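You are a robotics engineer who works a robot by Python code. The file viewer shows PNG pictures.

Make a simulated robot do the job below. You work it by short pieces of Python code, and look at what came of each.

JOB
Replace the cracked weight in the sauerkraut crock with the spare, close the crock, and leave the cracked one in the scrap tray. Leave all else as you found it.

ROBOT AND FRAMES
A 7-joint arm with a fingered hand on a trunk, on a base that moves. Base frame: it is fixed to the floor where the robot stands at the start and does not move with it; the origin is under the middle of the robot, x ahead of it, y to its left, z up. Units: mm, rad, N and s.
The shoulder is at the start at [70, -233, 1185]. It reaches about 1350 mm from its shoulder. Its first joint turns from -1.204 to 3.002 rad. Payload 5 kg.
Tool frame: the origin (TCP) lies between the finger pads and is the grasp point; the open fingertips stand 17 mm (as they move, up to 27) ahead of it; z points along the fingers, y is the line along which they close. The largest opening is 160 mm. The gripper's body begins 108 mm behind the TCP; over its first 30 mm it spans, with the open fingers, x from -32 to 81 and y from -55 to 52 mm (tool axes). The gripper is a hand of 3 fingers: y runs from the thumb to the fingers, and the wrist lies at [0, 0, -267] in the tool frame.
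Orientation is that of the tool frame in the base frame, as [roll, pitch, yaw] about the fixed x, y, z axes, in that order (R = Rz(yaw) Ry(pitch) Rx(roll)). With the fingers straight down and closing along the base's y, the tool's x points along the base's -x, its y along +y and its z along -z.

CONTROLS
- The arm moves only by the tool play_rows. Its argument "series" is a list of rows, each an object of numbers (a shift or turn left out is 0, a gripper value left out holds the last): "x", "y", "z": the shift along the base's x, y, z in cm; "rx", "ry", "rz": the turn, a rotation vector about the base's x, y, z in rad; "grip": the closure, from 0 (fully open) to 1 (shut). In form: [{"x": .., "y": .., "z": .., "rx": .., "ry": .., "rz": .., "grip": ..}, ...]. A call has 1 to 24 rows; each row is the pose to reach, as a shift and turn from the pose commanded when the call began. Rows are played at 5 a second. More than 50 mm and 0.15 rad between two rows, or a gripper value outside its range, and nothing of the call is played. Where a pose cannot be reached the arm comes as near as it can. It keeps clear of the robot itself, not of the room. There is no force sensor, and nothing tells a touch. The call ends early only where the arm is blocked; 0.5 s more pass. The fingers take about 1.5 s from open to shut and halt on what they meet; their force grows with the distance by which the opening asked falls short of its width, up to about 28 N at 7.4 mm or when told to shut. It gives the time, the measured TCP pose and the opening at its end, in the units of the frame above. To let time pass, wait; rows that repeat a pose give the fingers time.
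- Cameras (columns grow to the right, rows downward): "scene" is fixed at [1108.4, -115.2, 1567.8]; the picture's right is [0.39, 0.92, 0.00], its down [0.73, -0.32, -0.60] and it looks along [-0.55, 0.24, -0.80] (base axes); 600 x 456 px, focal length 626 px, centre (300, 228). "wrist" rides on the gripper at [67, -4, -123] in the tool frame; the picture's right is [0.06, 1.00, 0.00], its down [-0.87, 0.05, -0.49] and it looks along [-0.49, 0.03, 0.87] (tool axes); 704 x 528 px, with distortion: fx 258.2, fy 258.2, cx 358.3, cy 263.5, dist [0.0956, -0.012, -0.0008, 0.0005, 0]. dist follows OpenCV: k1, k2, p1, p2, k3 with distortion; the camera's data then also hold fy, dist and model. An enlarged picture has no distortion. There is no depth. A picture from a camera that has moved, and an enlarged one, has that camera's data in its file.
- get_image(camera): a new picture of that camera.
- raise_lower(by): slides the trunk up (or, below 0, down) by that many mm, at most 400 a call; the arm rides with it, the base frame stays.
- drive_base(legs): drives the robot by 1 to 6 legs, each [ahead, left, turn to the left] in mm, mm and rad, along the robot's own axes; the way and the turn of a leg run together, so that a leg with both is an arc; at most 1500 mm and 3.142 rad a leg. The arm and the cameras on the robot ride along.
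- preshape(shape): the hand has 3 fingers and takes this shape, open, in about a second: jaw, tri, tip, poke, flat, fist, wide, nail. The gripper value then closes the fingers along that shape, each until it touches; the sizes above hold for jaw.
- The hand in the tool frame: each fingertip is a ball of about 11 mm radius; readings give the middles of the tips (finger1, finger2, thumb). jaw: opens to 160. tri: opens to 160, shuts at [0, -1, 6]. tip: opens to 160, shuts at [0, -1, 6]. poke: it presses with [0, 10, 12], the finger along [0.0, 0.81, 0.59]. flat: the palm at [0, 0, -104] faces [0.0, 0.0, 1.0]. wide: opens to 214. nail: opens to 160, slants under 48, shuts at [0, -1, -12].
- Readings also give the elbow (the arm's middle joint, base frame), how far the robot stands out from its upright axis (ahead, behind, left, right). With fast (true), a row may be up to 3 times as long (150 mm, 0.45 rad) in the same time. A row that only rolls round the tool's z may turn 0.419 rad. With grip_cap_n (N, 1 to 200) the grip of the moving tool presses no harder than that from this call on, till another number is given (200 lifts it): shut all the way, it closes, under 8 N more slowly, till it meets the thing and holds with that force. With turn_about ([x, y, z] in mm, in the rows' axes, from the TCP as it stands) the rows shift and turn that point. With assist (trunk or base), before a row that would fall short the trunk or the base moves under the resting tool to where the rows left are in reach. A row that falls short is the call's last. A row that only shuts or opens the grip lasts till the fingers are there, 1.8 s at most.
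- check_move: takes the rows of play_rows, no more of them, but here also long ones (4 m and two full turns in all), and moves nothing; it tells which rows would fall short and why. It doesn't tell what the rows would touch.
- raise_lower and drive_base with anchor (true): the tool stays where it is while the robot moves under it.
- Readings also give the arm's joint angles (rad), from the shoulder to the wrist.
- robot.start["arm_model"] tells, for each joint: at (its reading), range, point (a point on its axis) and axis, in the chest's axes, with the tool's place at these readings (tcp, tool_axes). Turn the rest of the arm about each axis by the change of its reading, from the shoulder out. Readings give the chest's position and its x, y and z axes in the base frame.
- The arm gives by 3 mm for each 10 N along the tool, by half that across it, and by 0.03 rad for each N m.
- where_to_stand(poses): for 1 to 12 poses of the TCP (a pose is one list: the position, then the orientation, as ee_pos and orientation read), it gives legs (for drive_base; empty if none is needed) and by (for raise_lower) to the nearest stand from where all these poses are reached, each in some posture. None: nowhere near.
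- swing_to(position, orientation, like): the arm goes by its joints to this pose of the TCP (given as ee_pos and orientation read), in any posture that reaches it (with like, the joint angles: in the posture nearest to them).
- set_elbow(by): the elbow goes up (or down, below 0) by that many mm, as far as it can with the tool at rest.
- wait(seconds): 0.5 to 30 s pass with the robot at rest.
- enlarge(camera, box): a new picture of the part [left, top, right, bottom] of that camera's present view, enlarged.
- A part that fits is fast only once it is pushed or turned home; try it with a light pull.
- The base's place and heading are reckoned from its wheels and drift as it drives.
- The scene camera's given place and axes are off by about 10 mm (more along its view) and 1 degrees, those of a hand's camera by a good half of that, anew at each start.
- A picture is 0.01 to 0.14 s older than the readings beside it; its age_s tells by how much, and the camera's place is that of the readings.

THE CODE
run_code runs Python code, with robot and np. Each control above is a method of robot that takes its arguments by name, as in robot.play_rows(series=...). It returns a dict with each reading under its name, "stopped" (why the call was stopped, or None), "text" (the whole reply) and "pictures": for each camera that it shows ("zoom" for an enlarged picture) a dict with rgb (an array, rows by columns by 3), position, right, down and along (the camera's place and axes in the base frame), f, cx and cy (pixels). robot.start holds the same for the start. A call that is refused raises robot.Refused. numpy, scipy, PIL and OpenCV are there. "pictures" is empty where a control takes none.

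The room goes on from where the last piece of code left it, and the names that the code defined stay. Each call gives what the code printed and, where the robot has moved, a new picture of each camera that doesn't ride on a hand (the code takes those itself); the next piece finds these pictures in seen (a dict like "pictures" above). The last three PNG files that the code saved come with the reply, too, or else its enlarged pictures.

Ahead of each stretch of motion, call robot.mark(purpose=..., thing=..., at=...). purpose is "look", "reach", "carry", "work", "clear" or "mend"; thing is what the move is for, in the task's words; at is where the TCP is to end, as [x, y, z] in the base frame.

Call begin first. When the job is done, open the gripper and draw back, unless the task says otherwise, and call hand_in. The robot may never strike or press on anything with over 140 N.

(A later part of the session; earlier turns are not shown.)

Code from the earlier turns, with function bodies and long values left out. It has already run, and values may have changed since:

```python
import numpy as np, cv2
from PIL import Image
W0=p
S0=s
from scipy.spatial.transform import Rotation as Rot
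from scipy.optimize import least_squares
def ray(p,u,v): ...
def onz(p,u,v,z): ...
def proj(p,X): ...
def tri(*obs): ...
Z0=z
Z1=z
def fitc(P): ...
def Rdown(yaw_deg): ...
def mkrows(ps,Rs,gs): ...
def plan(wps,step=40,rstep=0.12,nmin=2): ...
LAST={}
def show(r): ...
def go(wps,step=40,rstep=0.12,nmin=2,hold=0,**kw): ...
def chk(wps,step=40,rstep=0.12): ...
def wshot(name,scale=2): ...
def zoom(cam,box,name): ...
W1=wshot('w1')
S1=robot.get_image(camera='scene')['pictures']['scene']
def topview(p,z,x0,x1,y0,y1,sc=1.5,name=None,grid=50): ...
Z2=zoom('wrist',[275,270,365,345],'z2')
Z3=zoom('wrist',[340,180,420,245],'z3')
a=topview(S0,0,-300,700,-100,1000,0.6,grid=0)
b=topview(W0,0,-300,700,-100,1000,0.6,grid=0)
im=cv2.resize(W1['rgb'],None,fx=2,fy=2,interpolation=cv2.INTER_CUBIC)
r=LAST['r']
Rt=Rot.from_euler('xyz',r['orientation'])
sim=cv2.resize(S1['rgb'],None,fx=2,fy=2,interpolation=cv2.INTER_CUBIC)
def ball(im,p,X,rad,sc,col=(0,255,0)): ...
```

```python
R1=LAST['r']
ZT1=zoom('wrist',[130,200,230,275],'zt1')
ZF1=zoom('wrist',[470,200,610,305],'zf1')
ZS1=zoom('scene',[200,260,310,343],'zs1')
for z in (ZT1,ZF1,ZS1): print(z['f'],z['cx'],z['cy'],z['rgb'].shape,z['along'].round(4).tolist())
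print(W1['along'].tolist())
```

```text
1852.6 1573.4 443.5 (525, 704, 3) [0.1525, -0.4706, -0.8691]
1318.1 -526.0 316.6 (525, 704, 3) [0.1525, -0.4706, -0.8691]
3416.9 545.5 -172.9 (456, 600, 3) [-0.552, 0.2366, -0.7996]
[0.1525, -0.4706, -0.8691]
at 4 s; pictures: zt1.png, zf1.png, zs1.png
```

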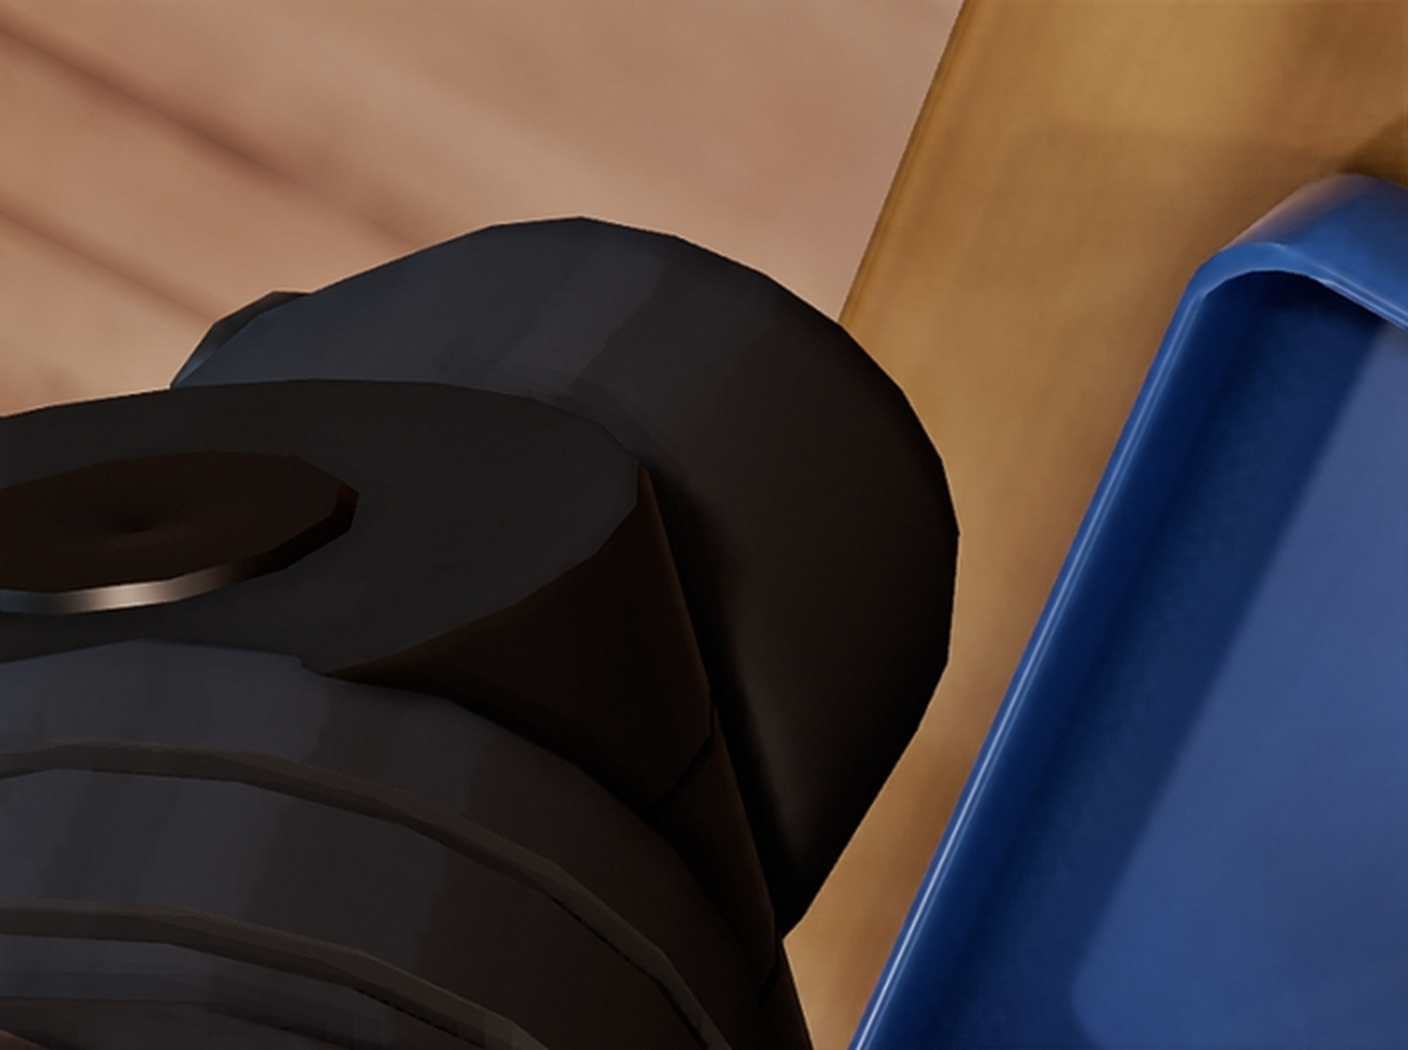

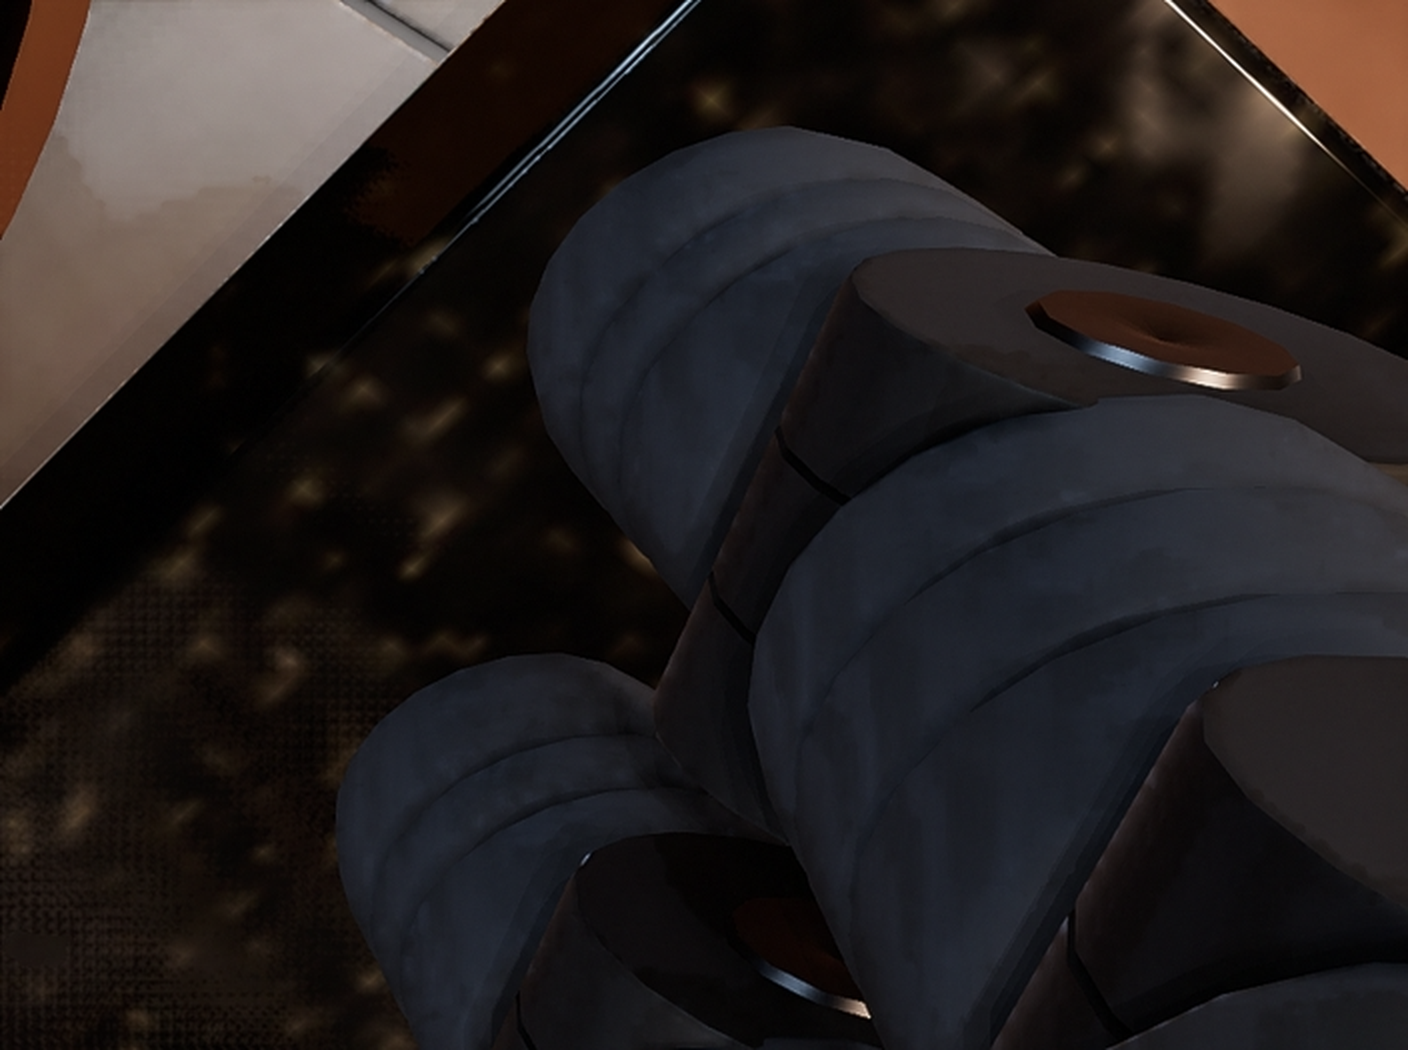

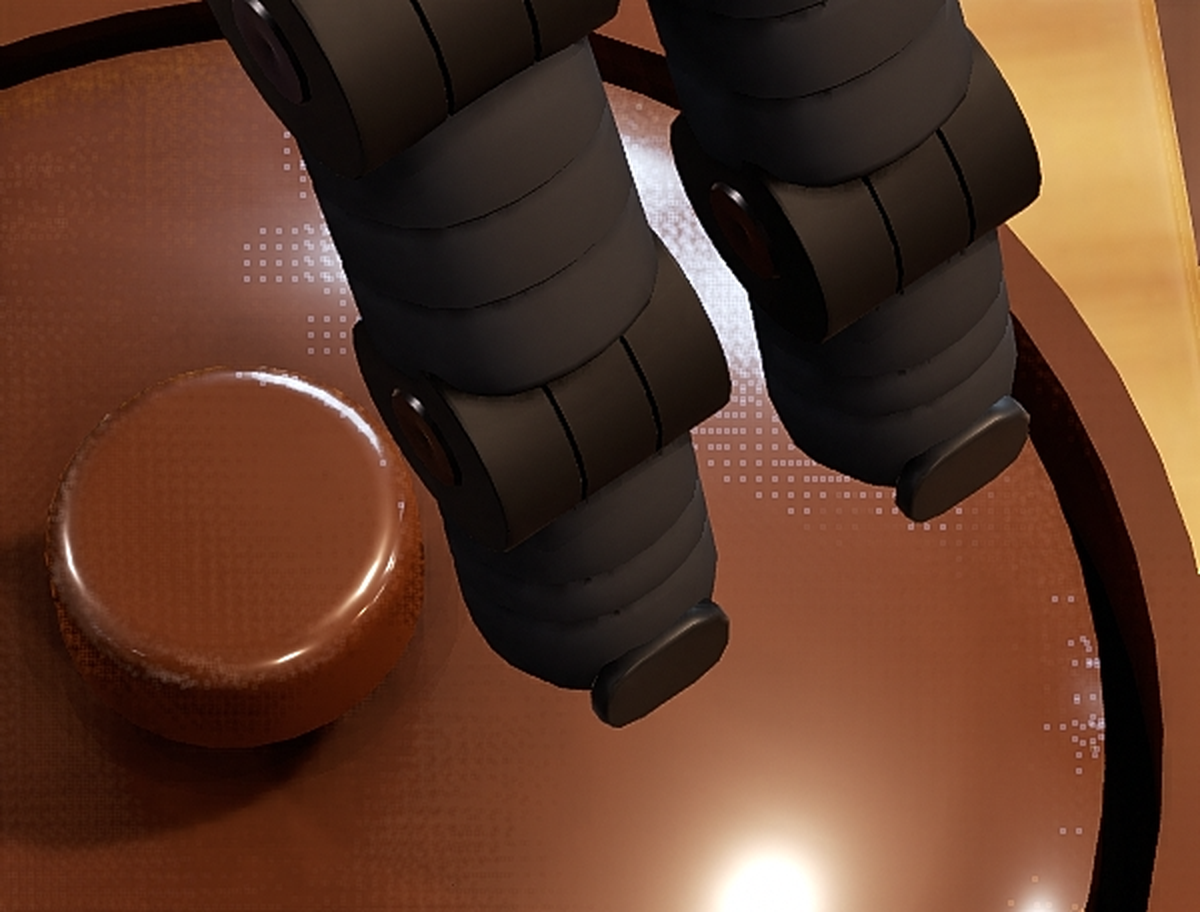

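```python
def corr(p,d):
    q=dict(p);Rc=np.stack([p['right'],p['down'],p['along']],1)
    U,_,Vt=np.linalg.svd(Rc);Rc=U@Vt
    q['position']=np.array(p['position'])+Rc@d[:3];Rn=Rc@Rot.from_rotvec(d[3:6]).as_matrix()
    q['right'],q['down'],q['along']=Rn[:,0],Rn[:,1],Rn[:,2];return q
def match(pa,pb,z,pts,half=40,sc=0.6,srch=60,thr=0.75):
    out=[]
    for x,y in pts:
        A=topview(pa,z,x-half,x+half,y-half,y+half,sc,grid=0);B=topview(pb,z,x-half-srch,x+half+srch,y-half-srch,y+half+srch,sc,grid=0)
        if (A.sum(2)==0).any(): continue
        f=lambda I:(lambda g:cv2.GaussianBlur(g,(0,0),1.2)-cv2.GaussianBlur(g,(0,0),6))(np.log(cv2.cvtColor(I,cv2.COLOR_RGB2GRAY).astype(np.float32)+10))
        m=cv2.matchTemplate(f(B),f(A),cv2.TM_CCOEFF_NORMED);_,mx,_,(c,r)=cv2.minMaxLoc(m)
        if mx>thr: out.append((x,y,x+srch-r/sc,y+srch-c/sc,mx))
    return out
M=match(S0,W0,0,[(x,y) for x in (330,410,490,560) for y in (360,440,520,600,680,760,840,920)],half=60,thr=0.6)
for m in M: print(np.round([m[0],m[1],m[2]-m[0],m[3]-m[1],m[4]*100]))
print()
M2=match(W1,W0,0,[(x,y) for x in range(600,1700,120) for y in range(-100,700,120)],half=70,thr=0.6)
for m in M2: print(np.round([m[0],m[1],m[2]-m[0],m[3]-m[1],m[4]*100]))
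ZR1=zoom('wrist',[245,65,520,285],'zr1')
ZTr=zoom('wrist',[170,200,330,385],'ztr')
print(ZR1['rgb'].shape,ZTr['rgb'].shape)
ZC=zoom('wrist',[240,350,400,530],'zc')
```

```text
[330. 360.  33.  -5.  92.]
[330. 440.  32.  -3.  95.]
[330. 520.  33.  -3.  93.]
[330. 600.  32.  -3.  97.]
[330. 680.  37.  -5.  97.]
[330. 760.  30.  -3.  92.]
[330. 840.  37.  -5.  89.]
[330. 920.  35.  -5.  86.]
[410. 360.  32.  -5.  88.]
[410. 440.  32.  -5.  75.]
[410. 520.  32.  -3.  82.]
[410. 600.  32.  -3.  94.]
[410. 680.  30.  -3.  97.]
[410. 760.  32.  -3.  88.]
[410. 840.  35.  -5.  95.]
[410. 920.  32.  -3.  82.]
[490. 360.  28.  -3.  94.]
[490. 440.  60. -13.  68.]
[490. 520.  32.  -3.  90.]
[490. 600.  32.  -3.  94.]
[490. 680.  30.  -3.  99.]
[490. 760.  32.  -3.  90.]
[490. 840.  32.  -3.  95.]
[490. 920.  33.  -3.  90.]
[560. 360.  28.  -3.  95.]
[560. 440.  28.  -3.  90.]
[560. 520.  30.  -3.  94.]
[560. 600.  30.  -3.  97.]
[560. 680.  30.  -3.  97.]
[560. 760.  32.  -3.  87.]
[560. 840.  32.  -3.  92.]
[560. 920.  33.  -3.  94.]

[840. 260.  -5. -22.  76.]
[960. 260.  -5. -18.  94.]
[1080.   20.  -27.   28.   62.]
[1080.  140.  -57.   32.   61.]
[1080.  260.   -5.  -20.   96.]
[1200.  260.   -7.  -18.   90.]
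[1320.  140.   -2.  -20.   84.]
[1320.  260.   -5.  -18.   95.]
[1320.  380.   -7.  -18.   93.]
[1440.   20.   -5.  -18.   99.]
[1440.  140.   -5.  -18.   93.]
[1440.  260.   -5.  -18.   96.]
[1440.  380.   -8.  -18.   99.]
[1560.  140.   -5.  -18.   95.]
[1560.  260.   -5.  -18.   85.]
[1560.  380.   -2.  -20.   99.]
[1680.  140.   -7.  -18.   86.]
[1680.  260.   -5.  -18.   86.]
[1680.  380.   -7.  -18.   99.]
(525, 704, 3) (525, 704, 3)
Traceback (most recent call last):
  File "code9", line 23, in <module>
    ZC=zoom('wrist',[240,350,400,530],'zc')
  File "code4", line 54, in zoom
    p=robot.enlarge(camera=cam,box=[int(b) for b in box])['pictures']['zoom']
      ~~~~~~~~~~~~~^^^^^^^^^^^^^^^^^^^^^^^^^^^^^^^^^^^^^^
Refused: 530 is not a number from 0 to 528
at 4 s; pictures: zr1.png, ztr.png
```

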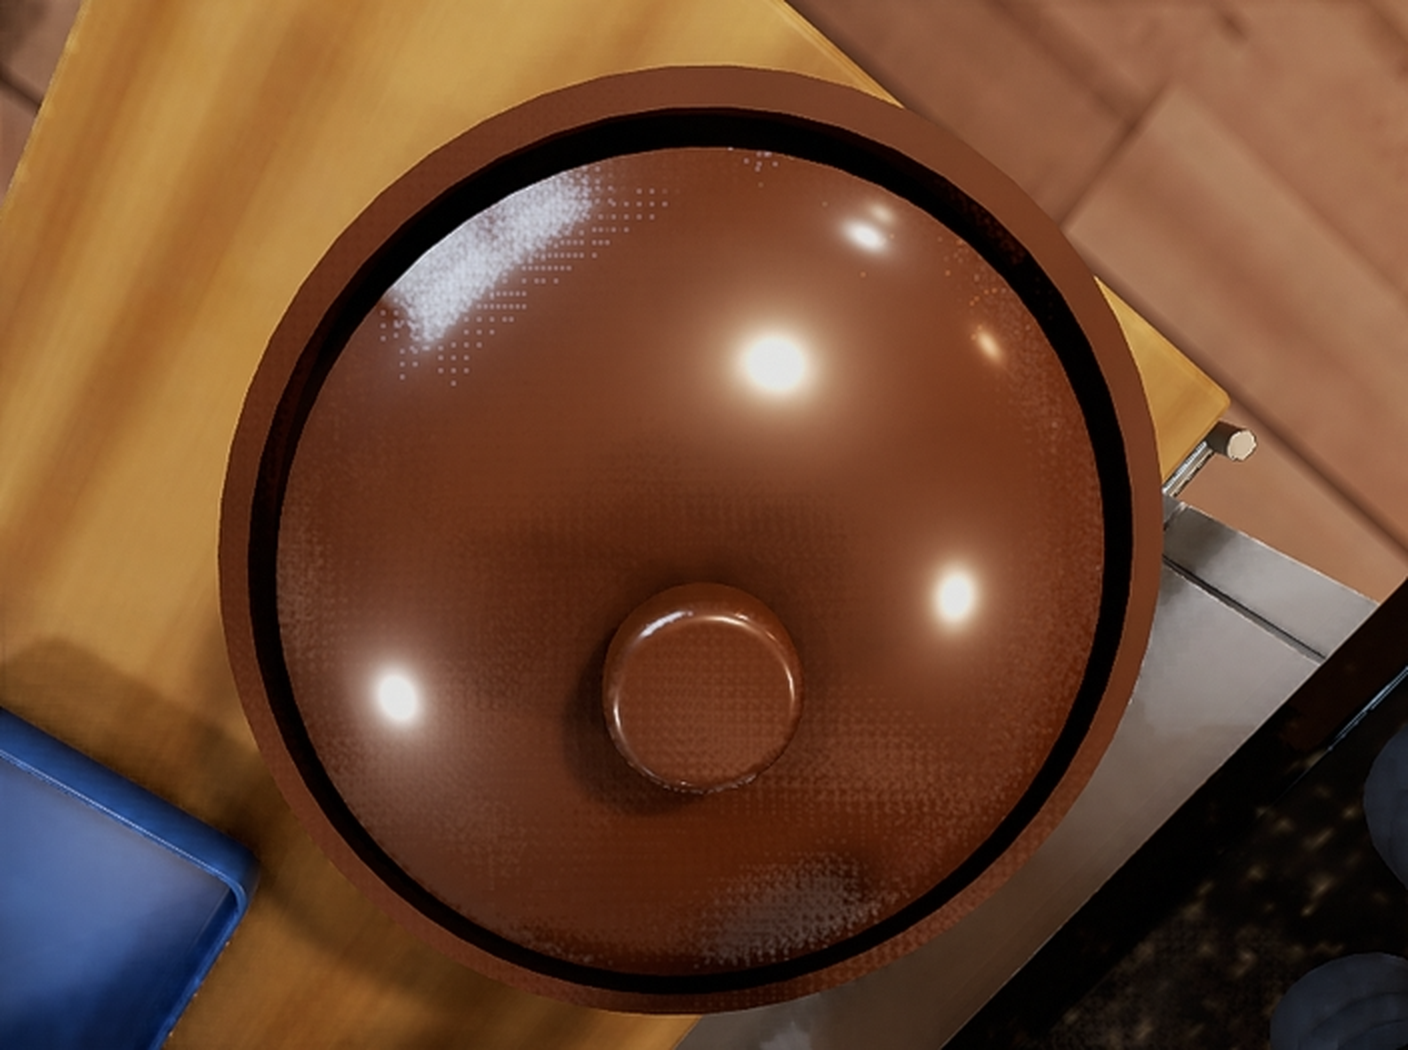

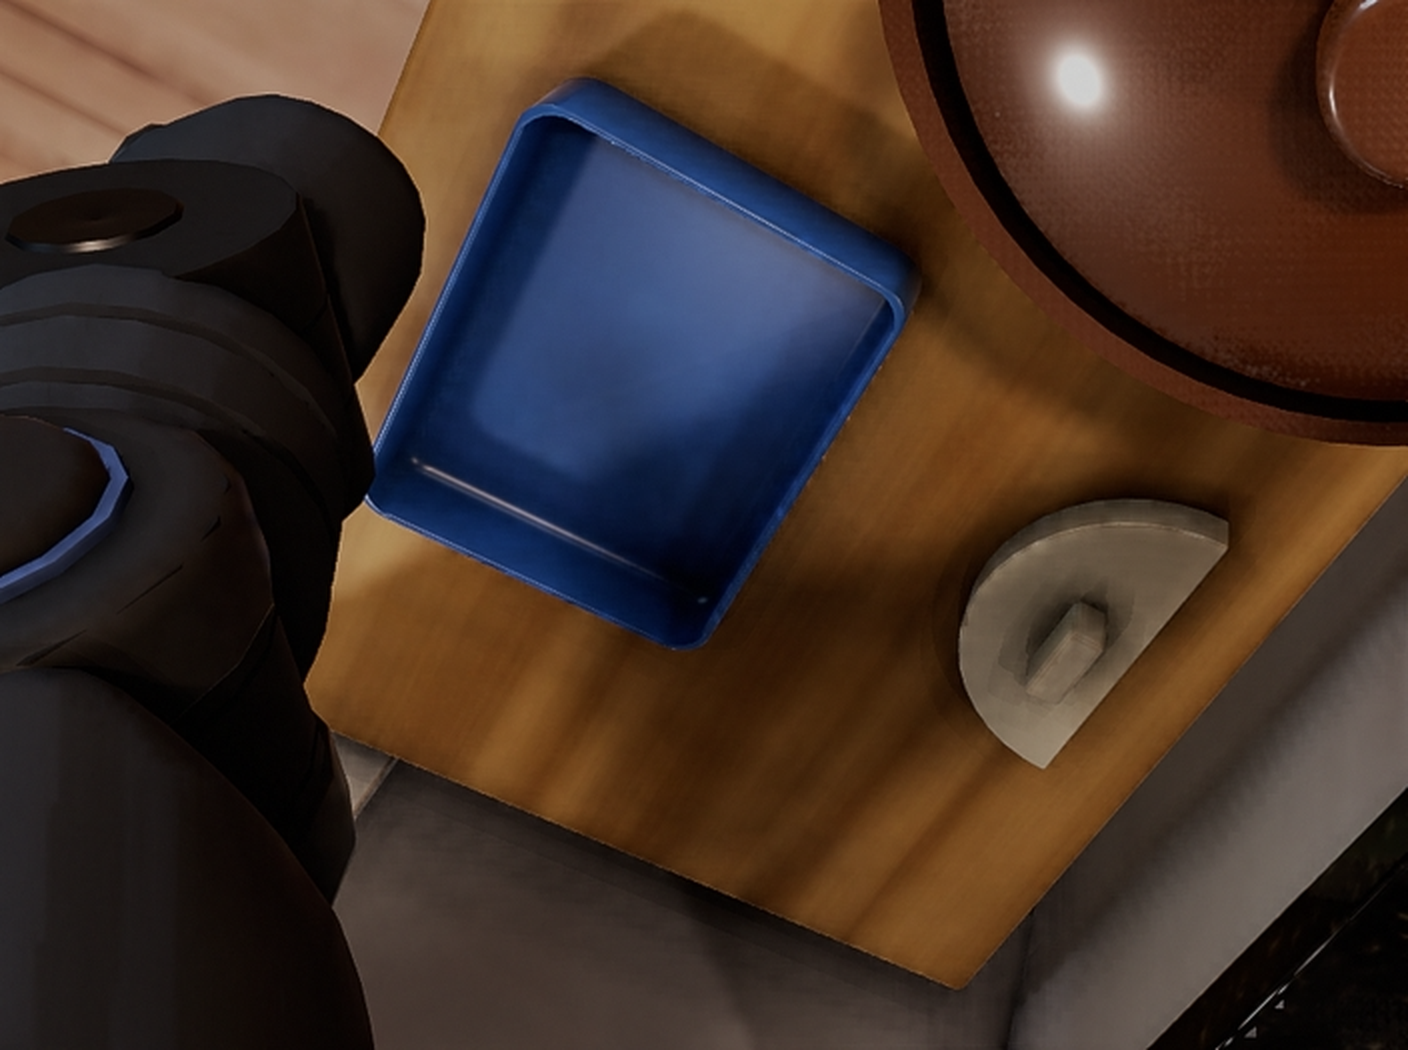

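```python
def darkring(p,c,r0,r1,n=48,thr=0.5):
    g=p['rgb'][:,:,0].astype(np.float32);inn=[];out=[]
    for a in np.linspace(0,2*np.pi,n,endpoint=False):
        rr=np.arange(r0,r1,0.1);u=c[0]+rr*np.cos(a);v=c[1]+rr*np.sin(a)
        val=cv2.remap(g,(u-0.5).astype(np.float32)[None],(v-0.5).astype(np.float32)[None],cv2.INTER_LINEAR,borderMode=cv2.BORDER_REPLICATE)[0]
        k=val.argmin();t=52
        if val[k]>30: continue
        i=k
        while i>0 and val[i]<t:i-=1
        j=k
        while j<len(rr)-1 and val[j]<t:j+=1
        if 0<i and j<len(rr)-1 and (j-i)<260: inn.append((u[i],v[i]));out.append((u[j],v[j]))
    return np.array(inn),np.array(out)
li1,ro1=darkring(ZR1,(345,277),185,232)
li0,ro0=darkring(Z0,(288,204),130,178)
print(len(ro1),len(ro0))
FL=[]
for m in M:
    if m[4]>0.88: FL.append((S0,'s',proj(S0,[m[0],m[1],0])[0],W0,'w0',proj(W0,[m[2],m[3],0])[0]))
for m in M2:
    if m[4]>0.88: FL.append((W1,'w1',proj(W1,[m[0],m[1],0])[0],W0,'w0',proj(W0,[m[2],m[3],0])[0]))
tips1=[np.array(R1['ee_pos'])+Rot.from_euler('xyz',R1['orientation']).apply(f) for f in ([15.3,90.1,6.0],[-15.2,90,5.5],[0.7,-91.6,4.4])]
SIL=[(ZT1,'w1t',2,[(580,217),(680,238),(770,277),(843,327),(900,387),(942,460),(958,535)]),
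 (ZF1,'w1t',0,[(720,134),(650,160),(590,200),(545,260),(528,330),(540,410)]),
 (ZF1,'w1t',1,[(490,660),(420,684),(372,725),(340,785),(338,840)]),
 (ZS1,'s',1,[(465,600),(482,640),(515,672),(555,686),(590,689),(716,560)]),
 (ZS1,'s',0,[(767,390),(790,440),(830,470),(870,484),(1016,355)])]
def rays(p,uv):
    uv=np.atleast_2d(np.array(uv,float))
    if p.get('dist') is not None:
        K=np.array([[p['f'],0,p['cx']],[0,p.get('fy',p['f']),p['cy']],[0,0,1.]])
        xy=cv2.undistortPointsIter(uv[:,None,:],K,np.array(p['dist'],float),None,None,(3,50,1e-9))[:,0]
    else: xy=(uv-[p['cx'],p['cy']])/p['f']
    d=np.outer(xy[:,0],p['right'])+np.outer(xy[:,1],p['down'])+p['along']
    return np.array(p['position'],float),d/np.linalg.norm(d,axis=1)[:,None]
def onzs(p,uv,z):
    o,d=rays(p,uv);return o+d*((z-o[2])/d[:,2])[:,None]
def linedist(P,a,b):
    n=np.array([-(b-a)[1],(b-a)[0]]);n=n/np.linalg.norm(n);return (P[:,:2]-a[:2])@n
def unpack(x): return dict(s=x[0:6],w1t=x[6:12],w0=x[6:12]+x[12:18],w1=x[6:12]+x[18:24])
def resid(x,verbose=False):
    D=unpack(x);res={}
    res['prior']=np.r_[x[0:3]/[8,8,14],x[3:6]/0.015,x[6:9]/5,x[9:12]/0.009,x[12:15]/0.7,x[15:18]/0.003,x[18:21]/0.7,x[21:24]/0.003]
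    rb=x[24];rim=x[25:29];zt=x[29];lid=x[30:34];th=x[34];c0=x[35:37]
    r=[]
    for pa,ka,ua,pb,kb,ub in FL: r+=list((onzs(corr(pa,D[ka]),ua,0)-onzs(corr(pb,D[kb]),ub,0))[0,:2]/3.0)
    res['floor']=np.array(r);r=[]
    for p,k,i,uv in SIL:
        o,d=rays(corr(p,D[k]),np.array(uv)/2);r+=list((np.linalg.norm(np.cross(tips1[i]-o,d),axis=1)-rb)/1.2)
    res['tips']=np.r_[r,(rb-11)/0.7]
    res['rim']=np.r_[[*(np.linalg.norm(onzs(corr(ZR1,D['w1']),ro1,rim[2])[:,:2]-rim[:2],axis=1)-rim[3])],[*(np.linalg.norm(onzs(corr(Z0,D['s']),ro0,rim[2])[:,:2]-rim[:2],axis=1)-rim[3])]]/0.6
    res['lid']=np.r_[[*(np.linalg.norm(onzs(corr(ZR1,D['w1']),li1,lid[2])[:,:2]-lid[:2],axis=1)-lid[3])],[*(np.linalg.norm(onzs(corr(Z0,D['s']),li0,lid[2])[:,:2]-lid[:2],axis=1)-lid[3])]]/1.0
    ev=np.array([np.cos(th),np.sin(th)]);eu=np.array([np.sin(th),-np.cos(th)]);r=[]
    for p,k,uv in [(S0,'s',[(1,282.5),(100,271.5),(280,251.7)]),(W0,'w0',[(1,57.5),(200,138)]),(W1,'w1',[(271,1),(230,120),(193,222)]),(Z0,'s',[(10,77),(440,31)]),(ZTr,'w1',[(215,1),(190,66)])]:
        r+=list((onzs(corr(p,D[k]),uv,zt)[:,:2]-c0)@ev/2.0)
    for p,k,uv in [(Z0,'s',[(456,45),(524,455)]),(W0,'w0',[(222,150),(208,310)]),(W1,'w1',[(333,1),(415,81)]),(ZR1,'w1',[(392,1),(610,195)])]:
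        r+=list((onzs(corr(p,D[k]),uv,zt)[:,:2]-c0)@eu/2.5)
    res['table']=np.array(r)
    if verbose:
        for k,v in res.items(): print(k,round(float(np.sqrt((v**2).mean())),2),v.round(1) if k in('tips','table','prior') else '')
    return np.concatenate(list(res.values()))
x0=np.r_[np.zeros(24),11,775,-60,950,90,789,775,-60,950,85,-0.28,612,105]
sol=least_squares(resid,x0,loss='soft_l1',x_scale='jac');resid(sol.x,True)
np.set_printoptions(precision=3,suppress=True)
X=sol.x;print('scene',X[:6],'wrist',X[6:12]);print('rb',X[24],'rim',X[25:29],'zt',X[29],'lid',X[30:34],'th',np.degrees(X[34]),X[35:37])
cov=np.linalg.inv(sol.jac.T@sol.jac);print(np.sqrt(np.diag(cov)))
np.set_printoptions(precision=1,suppress=True)
```

```text
46 48
prior 0.62 [-0.6 -0.5 -0.4 -1.4  0.7 -0.4 -0.4  0.4  1.9 -0.5  0.6 -0.5 -0.1  0.
 -0.1  0.4  0.3 -0.3  0.4 -0.3  0.1 -0.4  0.1  0.4]
floor 0.4 
tips 0.2 [ 0.5  0.3  0.1 -0.  -0.   0.   0.  -0.2 -0.1 -0.  -0.  -0.2 -0.2 -0.1
  0.1  0.1  0.  -0.2 -0.1  0.1  0.2  0.  -0.1 -0.3 -0.1  0.  -0.2 -0.2
 -0.3 -0.6]
rim 0.27 
lid 0.68 
table 0.44 [ 0.4  0.1 -0.3 -1.3  1.1  0.2 -0.3  0.7 -0.3 -0.2 -0.1  0.  -0.1  0.2
 -0.1 -0.1 -0.1  0.1 -0.1  0.2]
scene [-5.108 -4.357 -5.928 -0.022  0.01  -0.006] wrist [-1.969  2.148  9.542 -0.005  0.005 -0.004]
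rb 10.61153076066901 rim [784.373 -64.851 940.252  91.3  ] zt 775.6574841976619 lid [784.234 -64.49  940.777  85.355] th -15.470269828138642 [622.488 104.884]
[1.855 1.799 3.225 0.002 0.003 0.004 0.85  0.76  1.167 0.003 0.004 0.004
 0.691 0.69  0.692 0.003 0.003 0.003 0.702 0.675 0.659 0.003 0.002 0.003
 0.506 0.919 0.654 1.82  0.535 2.716 0.922 0.661 1.844 0.512 0.006 2.051
 1.521]
at 4 s; pictures: none, as the robot has not moved
```

```python
D=unpack(X);DS=D['s'];DW=D['w1t'];DW1=D['w1'];ZT=X[29];TH=X[34];C0=X[35:37]
EV=np.array([np.cos(TH),np.sin(TH)]);EU=np.array([np.sin(TH),-np.cos(TH)])
def uv(P): P=np.atleast_2d(P)[:,:2]-C0;return np.c_[P@EU,P@EV]
def xy(u,v): return C0+u*EU+v*EV
z3=corr(Z3,DW1);zs=corr(ZS1,DS)
print('knob top',tri((z3,722/2,555/2),(zs,228/2,527/2)))
def axd(p,u,v,c):
    o,d=ray(p,u/2,v/2);t=((c-o[:2])@d[:2])/(d[:2]@d[:2]);Q=o+t*d;return np.linalg.norm(Q[:2]-c),Q[2]
c=X[30:32]
print([axd(z3,388,520,c),axd(z3,1048,520,c),axd(zs,45,560,c),axd(zs,425,570,c)])
def zatr(p,u,v,c,r):
    o,d=ray(p,u/2,v/2);a=d[:2]@d[:2];b=2*d[:2]@(o[:2]-c);cc=(o[:2]-c)@(o[:2]-c)-r*r;q=np.sqrt(max(b*b-4*a*cc,0))
    return o[2]+d[2]*(-b-q)/2/a,o[2]+d[2]*(-b+q)/2/a
for r_ in (16,17,18): print(r_,'near-bottom',zatr(z3,712,168,c,r_)[0],zatr(zs,240,747,c,r_)[0],'far-top',zatr(z3,700,857,c,r_)[1],zatr(zs,232,366,c,r_)[1])
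zt=corr(ZTr,DW1);z2=corr(Z2,DW1)
print('table end',uv(onzs(zt,np.array([(962,992),(335,733),(650,862),(1400,490)])/2,ZT)))
print('tray foot',uv(onzs(zt,np.array([(600,82),(750,163),(905,252)])/2,ZT)))
z1=corr(Z1,DS)
print('tray rim corners',tri((zt,531/2,121/2),(z1,219,43)),tri((zt,897/2,302/2),(z1,212,225)))
for h in (22,28,34): print(h,uv(onzs(zt,np.array([(515,128),(380,440),(570,112),(890,283),(905,320),(715,632),(660,645),(390,520)])/2,ZT+h)).round().tolist())
print('spare foot',uv(onzs(z2,np.array([(1057,297),(820,240),(560,308)])/2,ZT)))
for h in (10,14,18): print(h,uv(onzs(z2,np.array([(1053,362),(603,903),(800,302),(395,600),(690,492),(757,527),(575,640)])/2,ZT+h)).round(1).tolist())
for h in (28,32,36,40): print(h,uv(onzs(z2,np.array([(680,570),(745,605),(556,710),(630,746)])/2,ZT+h)).round(1).tolist())
w1=corr(W1,DW1)
for zc in (880,900,920): print(zc,uv(onzs(w1,np.array([(1120,345),(572,882),(540,1028)])/2,zc)).round().tolist())
ZC=zoom('wrist',[170,320,400,527],'zc')
```

```text
knob top (array([784.4, -64.8, 986.6]), [0.2, 0.2])
[(np.float64(17.927843351891), np.float64(980.4414092651871)), (np.float64(16.741794420428388), np.float64(1003.2059643781781)), (np.float64(18.22152364952826), np.float64(988.9538486836648)), (np.float64(17.719303923224178), np.float64(971.5011015442202))]
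16 near-bottom 968.1442576992987 970.9555423794136 far-top 991.313763590636 989.458178697333
17 near-bottom 972.0675262836387 972.9402094404159 far-top 988.978097410765 987.7268689997502
18 near-bottom 975.9664823528226 974.9198549876685 far-top 986.6497172887581 985.998088754683
table end [[625.2 337.3]
 [625.9  61.9]
 [624.9 191.5]
 [297.2 338.2]]
tray foot [[312.5  50.2]
 [311.4  98.4]
 [311.8 152.1]]
tray rim corners (array([ 585. , -208.2,  812.2]), [1.8, 1.8]) (array([ 691.5, -236. ,  806.1]), [1.0, 1.0])
22 [[327.0, 39.0], [458.0, 40.0], [314.0, 51.0], [312.0, 153.0], [321.0, 162.0], [472.0, 163.0], [489.0, 150.0], [489.0, 53.0]]
28 [[324.0, 41.0], [452.0, 42.0], [310.0, 52.0], [308.0, 152.0], [317.0, 162.0], [466.0, 163.0], [483.0, 149.0], [482.0, 54.0]]
34 [[320.0, 42.0], [447.0, 43.0], [306.0, 54.0], [304.0, 152.0], [313.0, 162.0], [460.0, 163.0], [477.0, 149.0], [476.0, 55.0]]
spare foot [[342.6 295.9]
 [353.4 262.2]
 [385.2 237.1]]
10 [[346.2, 298.1], [476.2, 297.0], [357.6, 262.6], [439.2, 240.7], [396.4, 266.9], [396.5, 278.4], [430.9, 266.8]]
14 [[343.6, 296.6], [472.3, 295.5], [354.8, 261.5], [435.7, 239.7], [393.2, 265.7], [393.4, 277.1], [427.4, 265.6]]
18 [[340.9, 295.1], [468.4, 294.1], [352.1, 260.3], [432.2, 238.8], [390.1, 264.5], [390.2, 275.8], [424.0, 264.4]]
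28 [[395.4, 267.5], [395.8, 278.4], [428.7, 265.7], [428.7, 278.1]]
32 [[392.2, 266.2], [392.5, 277.1], [425.1, 264.4], [425.1, 276.7]]
36 [[388.9, 265.0], [389.3, 275.7], [421.5, 263.2], [421.5, 275.4]]
40 [[385.7, 263.7], [386.0, 274.3], [417.9, 262.0], [417.9, 274.0]]
880 [[-8.0, 372.0], [700.0, 373.0], [1045.0, 503.0]]
900 [[-4.0, 358.0], [661.0, 359.0], [985.0, 481.0]]
920 [[1.0, 344.0], [622.0, 345.0], [926.0, 459.0]]
at 4 s; pictures: zc.png
```

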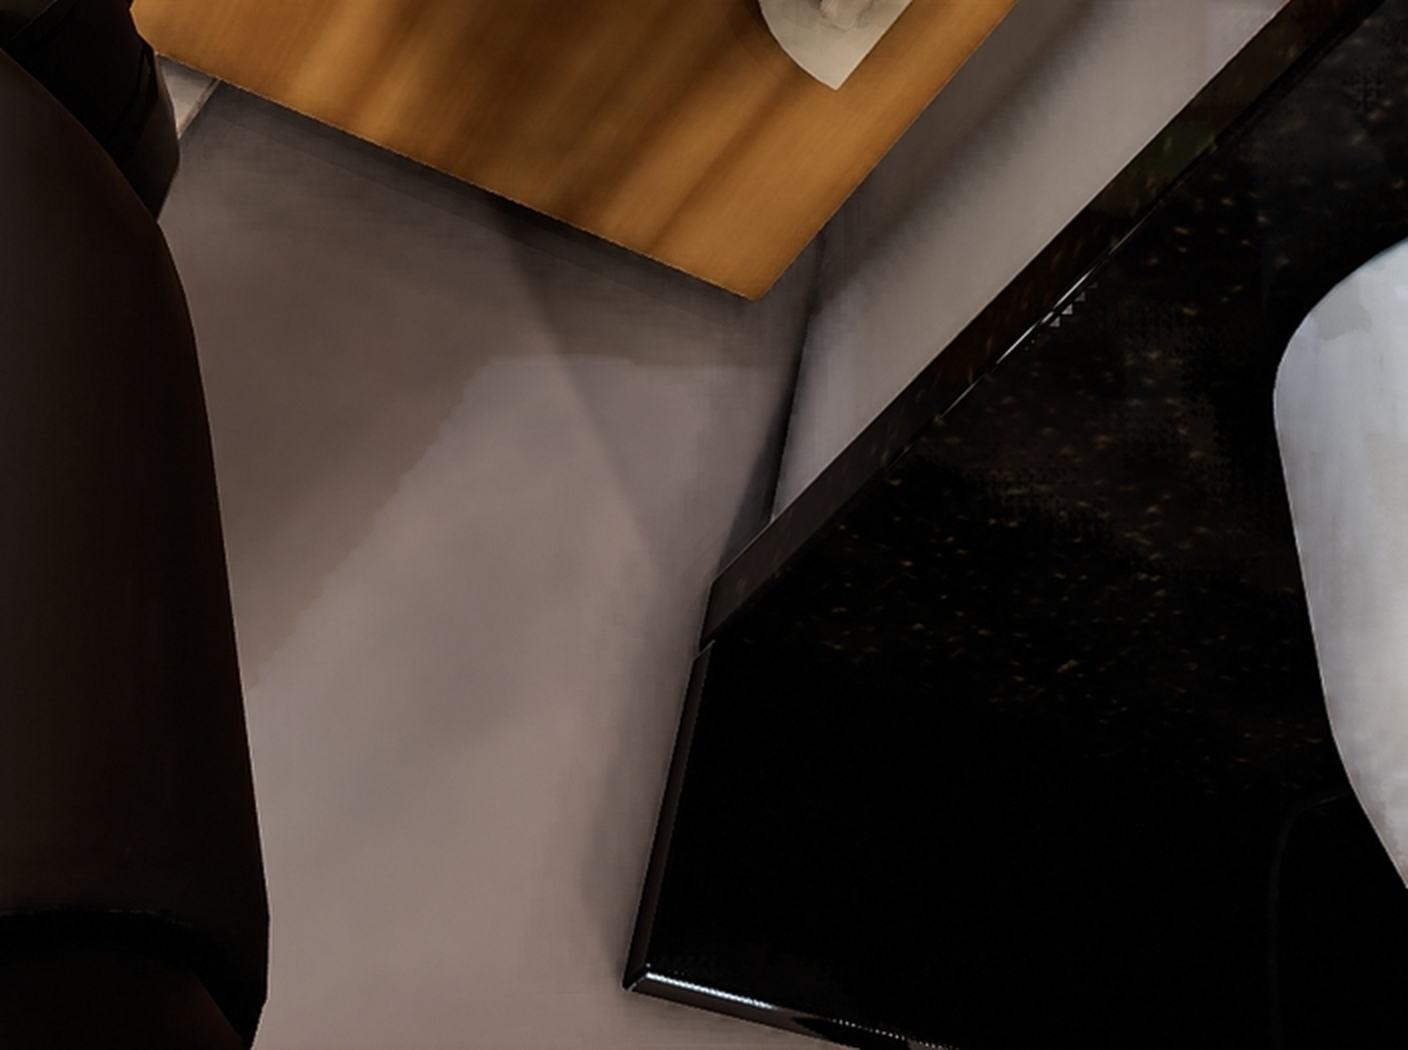

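```python
s0=corr(S0,DS)
print('floor seen, scene',uv(onzs(s0,[(1,90),(1,200),(1,280)],0)).round().tolist())
print('floor seen, wrist',uv(onzs(w1,[(1,385),(1,300),(1,200),(30,330)],0)).round().tolist())
def onu(p,uu,vv,U):
    o,d=ray(p,uu,vv);t=(U-(o[:2]-C0)@EU)/(d[:2]@EU);Q=o+t*d;return np.r_[uv(Q)[0],Q[2]]
print('wall edge',onu(zt,398/2,760/2,645),onu(zt,356/2,820/2,645))
zc=corr(ZC,DW1)
print('cab edge',onu(zc,812/2,315/2,645),onu(zc,772/2,520/2,645),'splash',onu(zc,625/2,990/2,645),onu(zc,700/2,650/2,645),onu(zc,713/2,583/2,645))
print('wall seen to',onu(w1,195,527,645),onu(w1,190,365,645))
print('shoulder',uv([70,-233]),'elbow',uv(R1['elbow']))
AM=robot.start['arm_model']
def fk(q,chest=None):
    T=np.eye(4);pts=[]
    for i in range(7):
        a=np.array(AM['axis'][i]);a/=np.linalg.norm(a);p=np.array(AM['point'][i]);pts.append(T[:3,:3]@p+T[:3,3])
        R=Rot.from_rotvec(a*(q[i]-AM['at'][i])).as_matrix();Ti=np.eye(4);Ti[:3,:3]=R;Ti[:3,3]=p-R@p;T=T@Ti
    tcp=T[:3,:3]@AM['tcp']+T[:3,3];Rt=T[:3,:3]@np.array(AM['tool_axes']).T
    r=chest or LAST['r'];Cp=np.array(r['chest position']);Ca=np.array(r['chest axes']).T
    return Ca@tcp+Cp,Ca@Rt,np.array(pts)@Ca.T+Cp
t,Rr,pts=fk(R1['joint angles']);print(t,pts,R1['text'])
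zoom('wrist',[0,150,210,400],'zw');zoom('scene',[0,0,150,114],'zs')
```

```text
floor seen, scene [[914.0, -1344.0], [843.0, -821.0], [802.0, -518.0]]
floor seen, wrist [[2662.0, -840.0], [1881.0, -886.0], [1250.0, -911.0], [2051.0, -756.0]]
wall edge [645.   85.  761.3] [645.   85.4 793.1]
cab edge [645.  372.3 755.2] [645.  372.1 855.8] splash [ 645.   352.8 1015.9] [645.  352.9 912.8] [645.  352.2 887.8]
wall seen to [ 645.   247.4 1043.3] [645.  112.8 829. ]
shoulder [[ 473.  -442.3]] elbow [[518.4  11.7]]
[ 756.1  -54.9 1094.2] [[  69.9 -147.  1184.3]
 [  69.9 -234.9 1184.1]
 [ 191.1 -293.9 1285.2]
 [ 493.8 -400.1 1515.6]
 [ 703.7  -37.7 1438.2]
 [ 755.3  -53.3 1361. ]
 [ 755.5  -53.7 1306. ]] time_s: 3.6
ee_pos: [761.2, -56.7, 1090.8]
orientation: [-3.139, 0.004, 1.83]
width: 160.1
shape: jaw
fingertips: [[15.4, 90.1, 6.0], [-15.2, 90.0, 4.8], [0.7, -91.6, 4.4]]
joint angles: [2.267, 0.356, -2.046, 1.712, -1.288, 0.606, 2.595]
elbow: [495.5, -397.9, 1518.9]
joints allow a turn about the tool's z of: [0.349, -5.76]
trunk travel left (down, up): [-575.0, 365.0]
robot x, y, heading: [-3.4, 0.3, 0.002]
stands out: [866.0, 280.0, 280.0, 492.0]
chest position: [5.2, -2.2, 1184.1]
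chest axes: [[1.0, -0.0001, -0.0045], [0.0001, 1.0, 0.0026], [0.0045, -0.0026, 1.0]]
at 4 s; pictures: zw.png, zs.png
```

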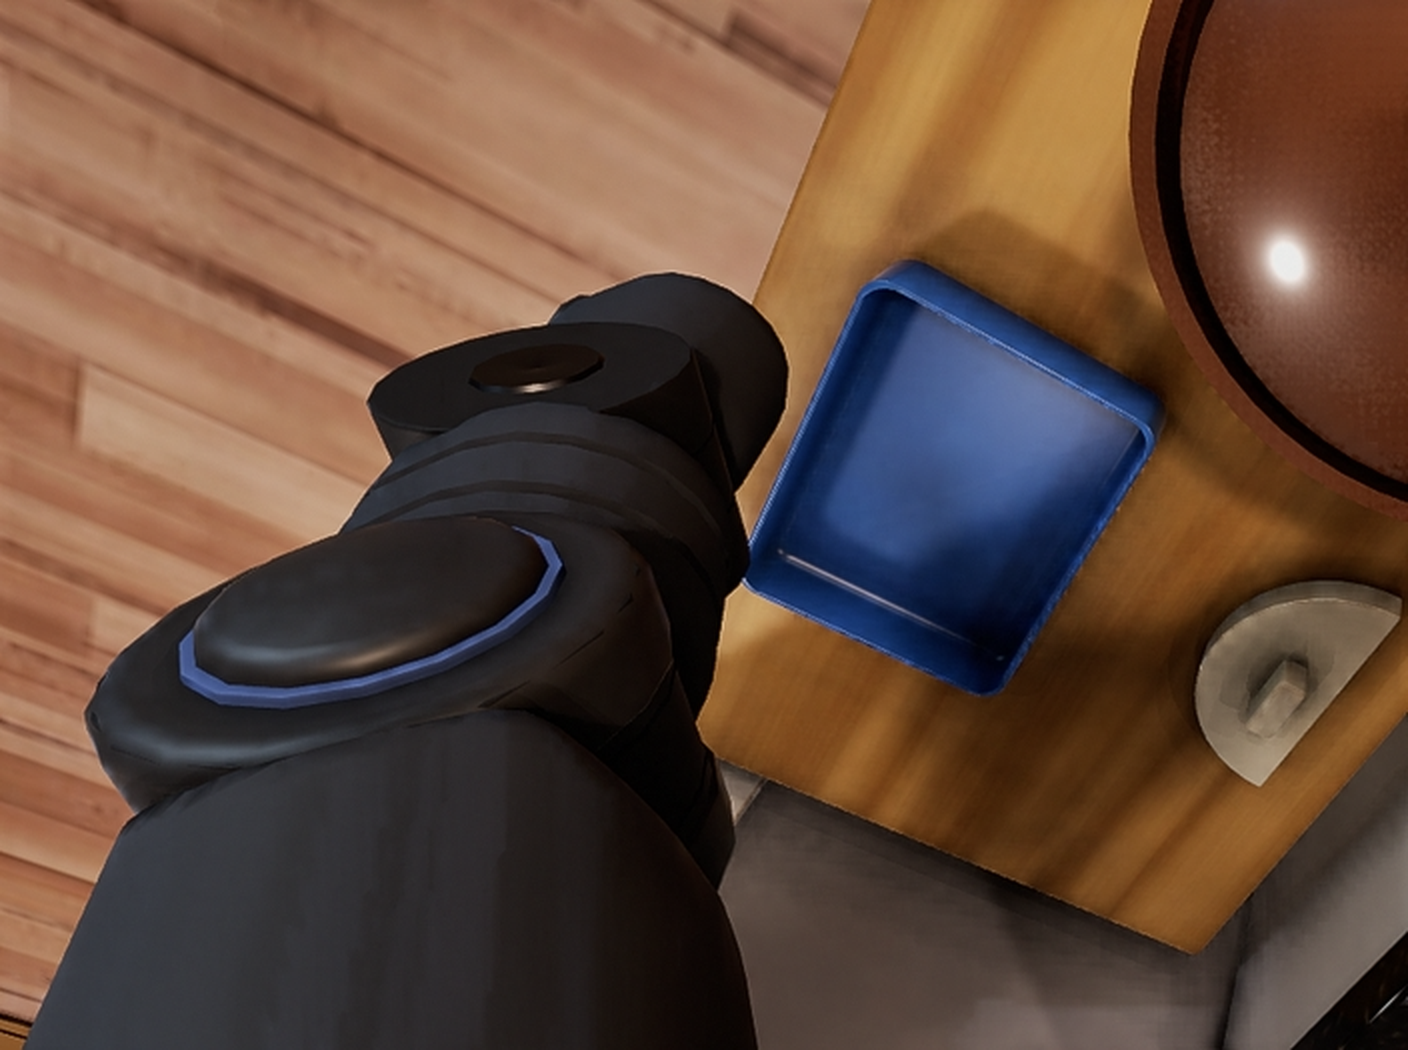

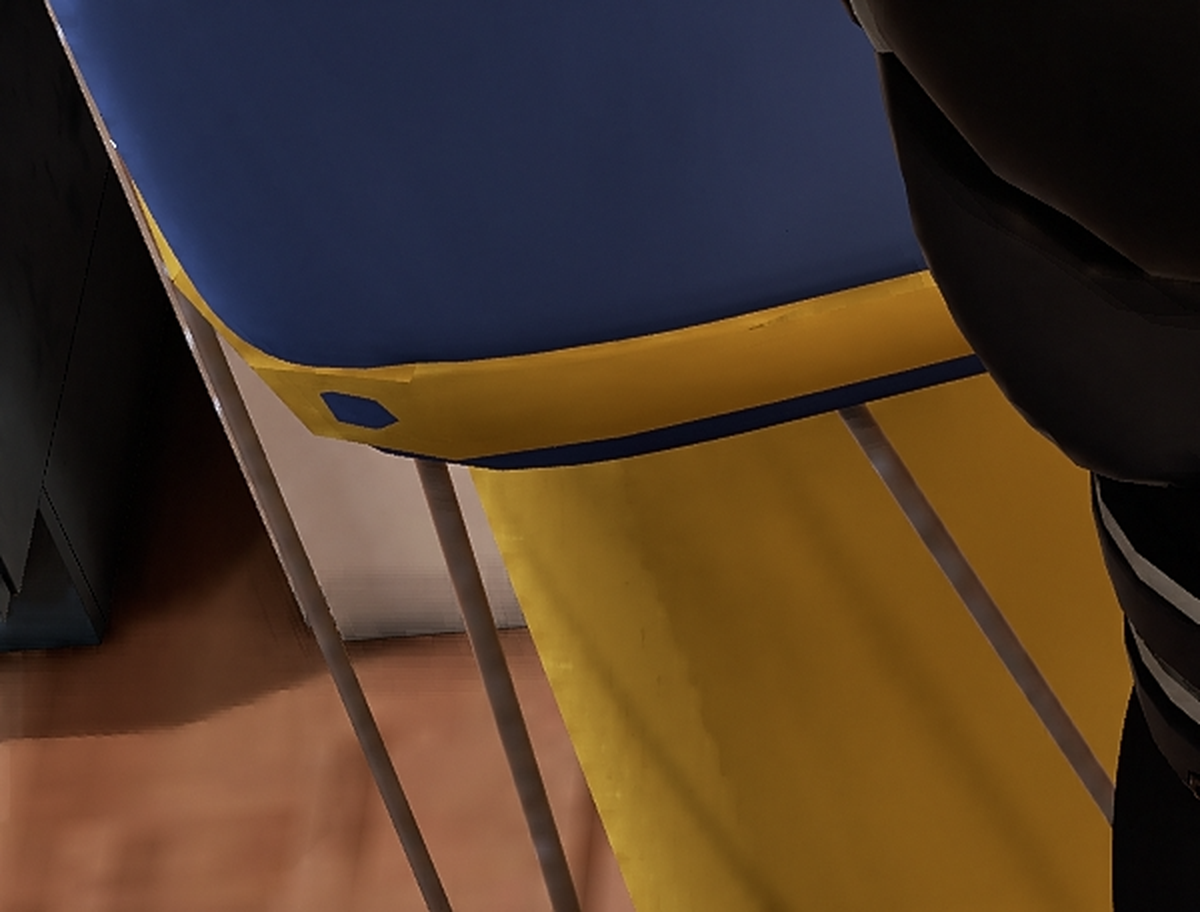

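```python
RNG=np.array(AM['range'])
def fk2(q,Cp,Ca=np.eye(3)):
    T=np.eye(4);pts=[];ax=[]
    for i in range(7):
        a=np.array(AM['axis'][i]);a/=np.linalg.norm(a);p=np.array(AM['point'][i]);pts.append(T[:3,:3]@p+T[:3,3]);ax.append(T[:3,:3]@a)
        R=Rot.from_rotvec(a*(q[i]-AM['at'][i])).as_matrix();Ti=np.eye(4);Ti[:3,:3]=R;Ti[:3,3]=p-R@p;T=T@Ti
    return Ca@(T[:3,:3]@AM['tcp']+T[:3,3])+Cp,Ca@T[:3,:3]@np.array(AM['tool_axes']).T,np.array(pts)@Ca.T+Cp,np.array(ax)@Ca.T
def track(q,Cp,p1,R1_,n=40):
    q=np.array(q,float);p0,R0,_,_=fk2(q,Cp);R0=Rot.from_matrix(R0);rv=(R1_*R0.inv()).as_rotvec()
    for k in range(1,n+3):
        f=min(k/n,1);pt=p0+(np.array(p1)-p0)*f;Rt=Rot.from_rotvec(rv*f)*R0
        p,R,pts,ax=fk2(q,Cp);J=np.r_[np.cross(ax,p-pts).T/1000,ax.T]
        e=np.r_[(pt-p)/1000,(Rt*Rot.from_matrix(R).inv()).as_rotvec()];q=q+np.linalg.pinv(J)@e
    return q
Cp0=np.array([5.4,-1.5,1184.4])
q=track(robot.start['joint angles'],Cp0,[756,-55,1094],Rdown(-75));print(q.round(2).tolist(),fk2(q,Cp0)[2][3])
for sh in (0,300,400):
    Cp=Cp0+np.r_[-EU*sh,0];q=track(R1['joint angles'],Cp,[780,-65,1094],Rdown(-75));print('shift',sh)
    for n,(u,v,z,yw) in dict(knob=(120,201,980,-75),counter=(120,460,960,-75),crock=(120,201,900,-75),up=(120,201,1000,-75),tray=(395,100,810,-105),spare=(407,270,805,-105),end=(548,222,840,-105)).items():
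        q=track(q,Cp,np.r_[xy(u,v),z],Rdown(yw));pts=fk2(q,Cp)[2]
        print(' ',n,q.round(2).tolist(),'elbow',uv(pts[3])[0].round(),round(pts[3][2]),'j5',uv(pts[4])[0].round())
```

```text
[2.03, 0.42, -1.7, 1.67, -1.6, 0.43, 2.52] [ 544.4 -428.5 1418. ]
shift 0
  knob [2.13, 0.36, -2.1, 1.71, -1.19, 0.47, 2.61] elbow [513.  51.] 1454 j5 [120. 158.]
  counter [1.95, 0.07, -2.42, 0.82, -1.2, 0.82, 2.05] elbow [346.  75.] 1367 j5 [ 83. 401.]
  crock [2.03, 0.36, -2.12, 1.72, -1.14, 0.37, 2.63] elbow [507.  74.] 1407 j5 [121. 167.]
  up [2.14, 0.36, -2.09, 1.7, -1.21, 0.49, 2.59] elbow [515.  46.] 1462 j5 [119. 156.]
  tray [2.04, 0.87, -2.25, 2.17, -1.15, 0.08, 3.05] elbow [776.   7.] 1339 j5 [394.  93.]
  spare [1.98, 0.77, -2.27, 1.75, -1.13, 0.22, 2.76] elbow [727.  39.] 1334 j5 [399. 251.]
  end [2.14, 1.03, -2.35, 1.88, -1.22, 0.19, 2.6] elbow [851. -51.] 1334 j5 [539. 207.]
shift 300
  knob [2.3, 0.83, -2.28, 1.94, -1.28, 0.39, 2.3] elbow [471. -34.] 1434 j5 [109. 167.]
  counter [2.06, 0.51, -2.4, 1.14, -1.23, 0.62, 1.86] elbow [298.  65.] 1398 j5 [ 83. 420.]
  crock [2.19, 0.84, -2.3, 1.95, -1.2, 0.28, 2.33] elbow [469. -11.] 1396 j5 [113. 176.]
  up [2.32, 0.83, -2.27, 1.93, -1.3, 0.41, 2.29] elbow [472. -38.] 1441 j5 [108. 165.]
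  tray [2.38, 1.43, -2.5, 2.06, -1.41, 0.03, 2.42] elbow [ 683. -207.] 1237 j5 [393.  98.]
  spare [2.17, 1.14, -2.49, 1.65, -1.2, 0.21, 2.27] elbow [595. -89.] 1307 j5 [392. 257.]
  end [2.39, 1.36, -2.55, 1.59, -1.4, 0.15, 2.0] elbow [ 667. -183.] 1267 j5 [535. 216.]
shift 400
  knob [2.38, 0.97, -2.37, 1.93, -1.34, 0.36, 2.14] elbow [441. -79.] 1411 j5 [105. 171.]
  counter [2.08, 0.62, -2.44, 1.13, -1.25, 0.6, 1.74] elbow [256.  49.] 1393 j5 [ 79. 426.]
  crock [2.27, 0.99, -2.38, 1.95, -1.25, 0.26, 2.16] elbow [441. -60.] 1377 j5 [109. 179.]
  up [2.4, 0.97, -2.35, 1.93, -1.37, 0.39, 2.12] elbow [440. -83.] 1418 j5 [103. 170.]
  tray [2.51, 1.61, -2.52, 1.93, -1.58, -0.03, 2.17] elbow [ 609. -268.] 1168 j5 [397. 102.]
  spare [2.24, 1.21, -2.56, 1.53, -1.23, 0.23, 2.08] elbow [ 524. -122.] 1294 j5 [388. 259.]
  end [2.46, 1.4, -2.63, 1.41, -1.42, 0.16, 1.78] elbow [ 578. -201.] 1255 j5 [533. 219.]
at 4 s; pictures: none, as the robot has not moved
```

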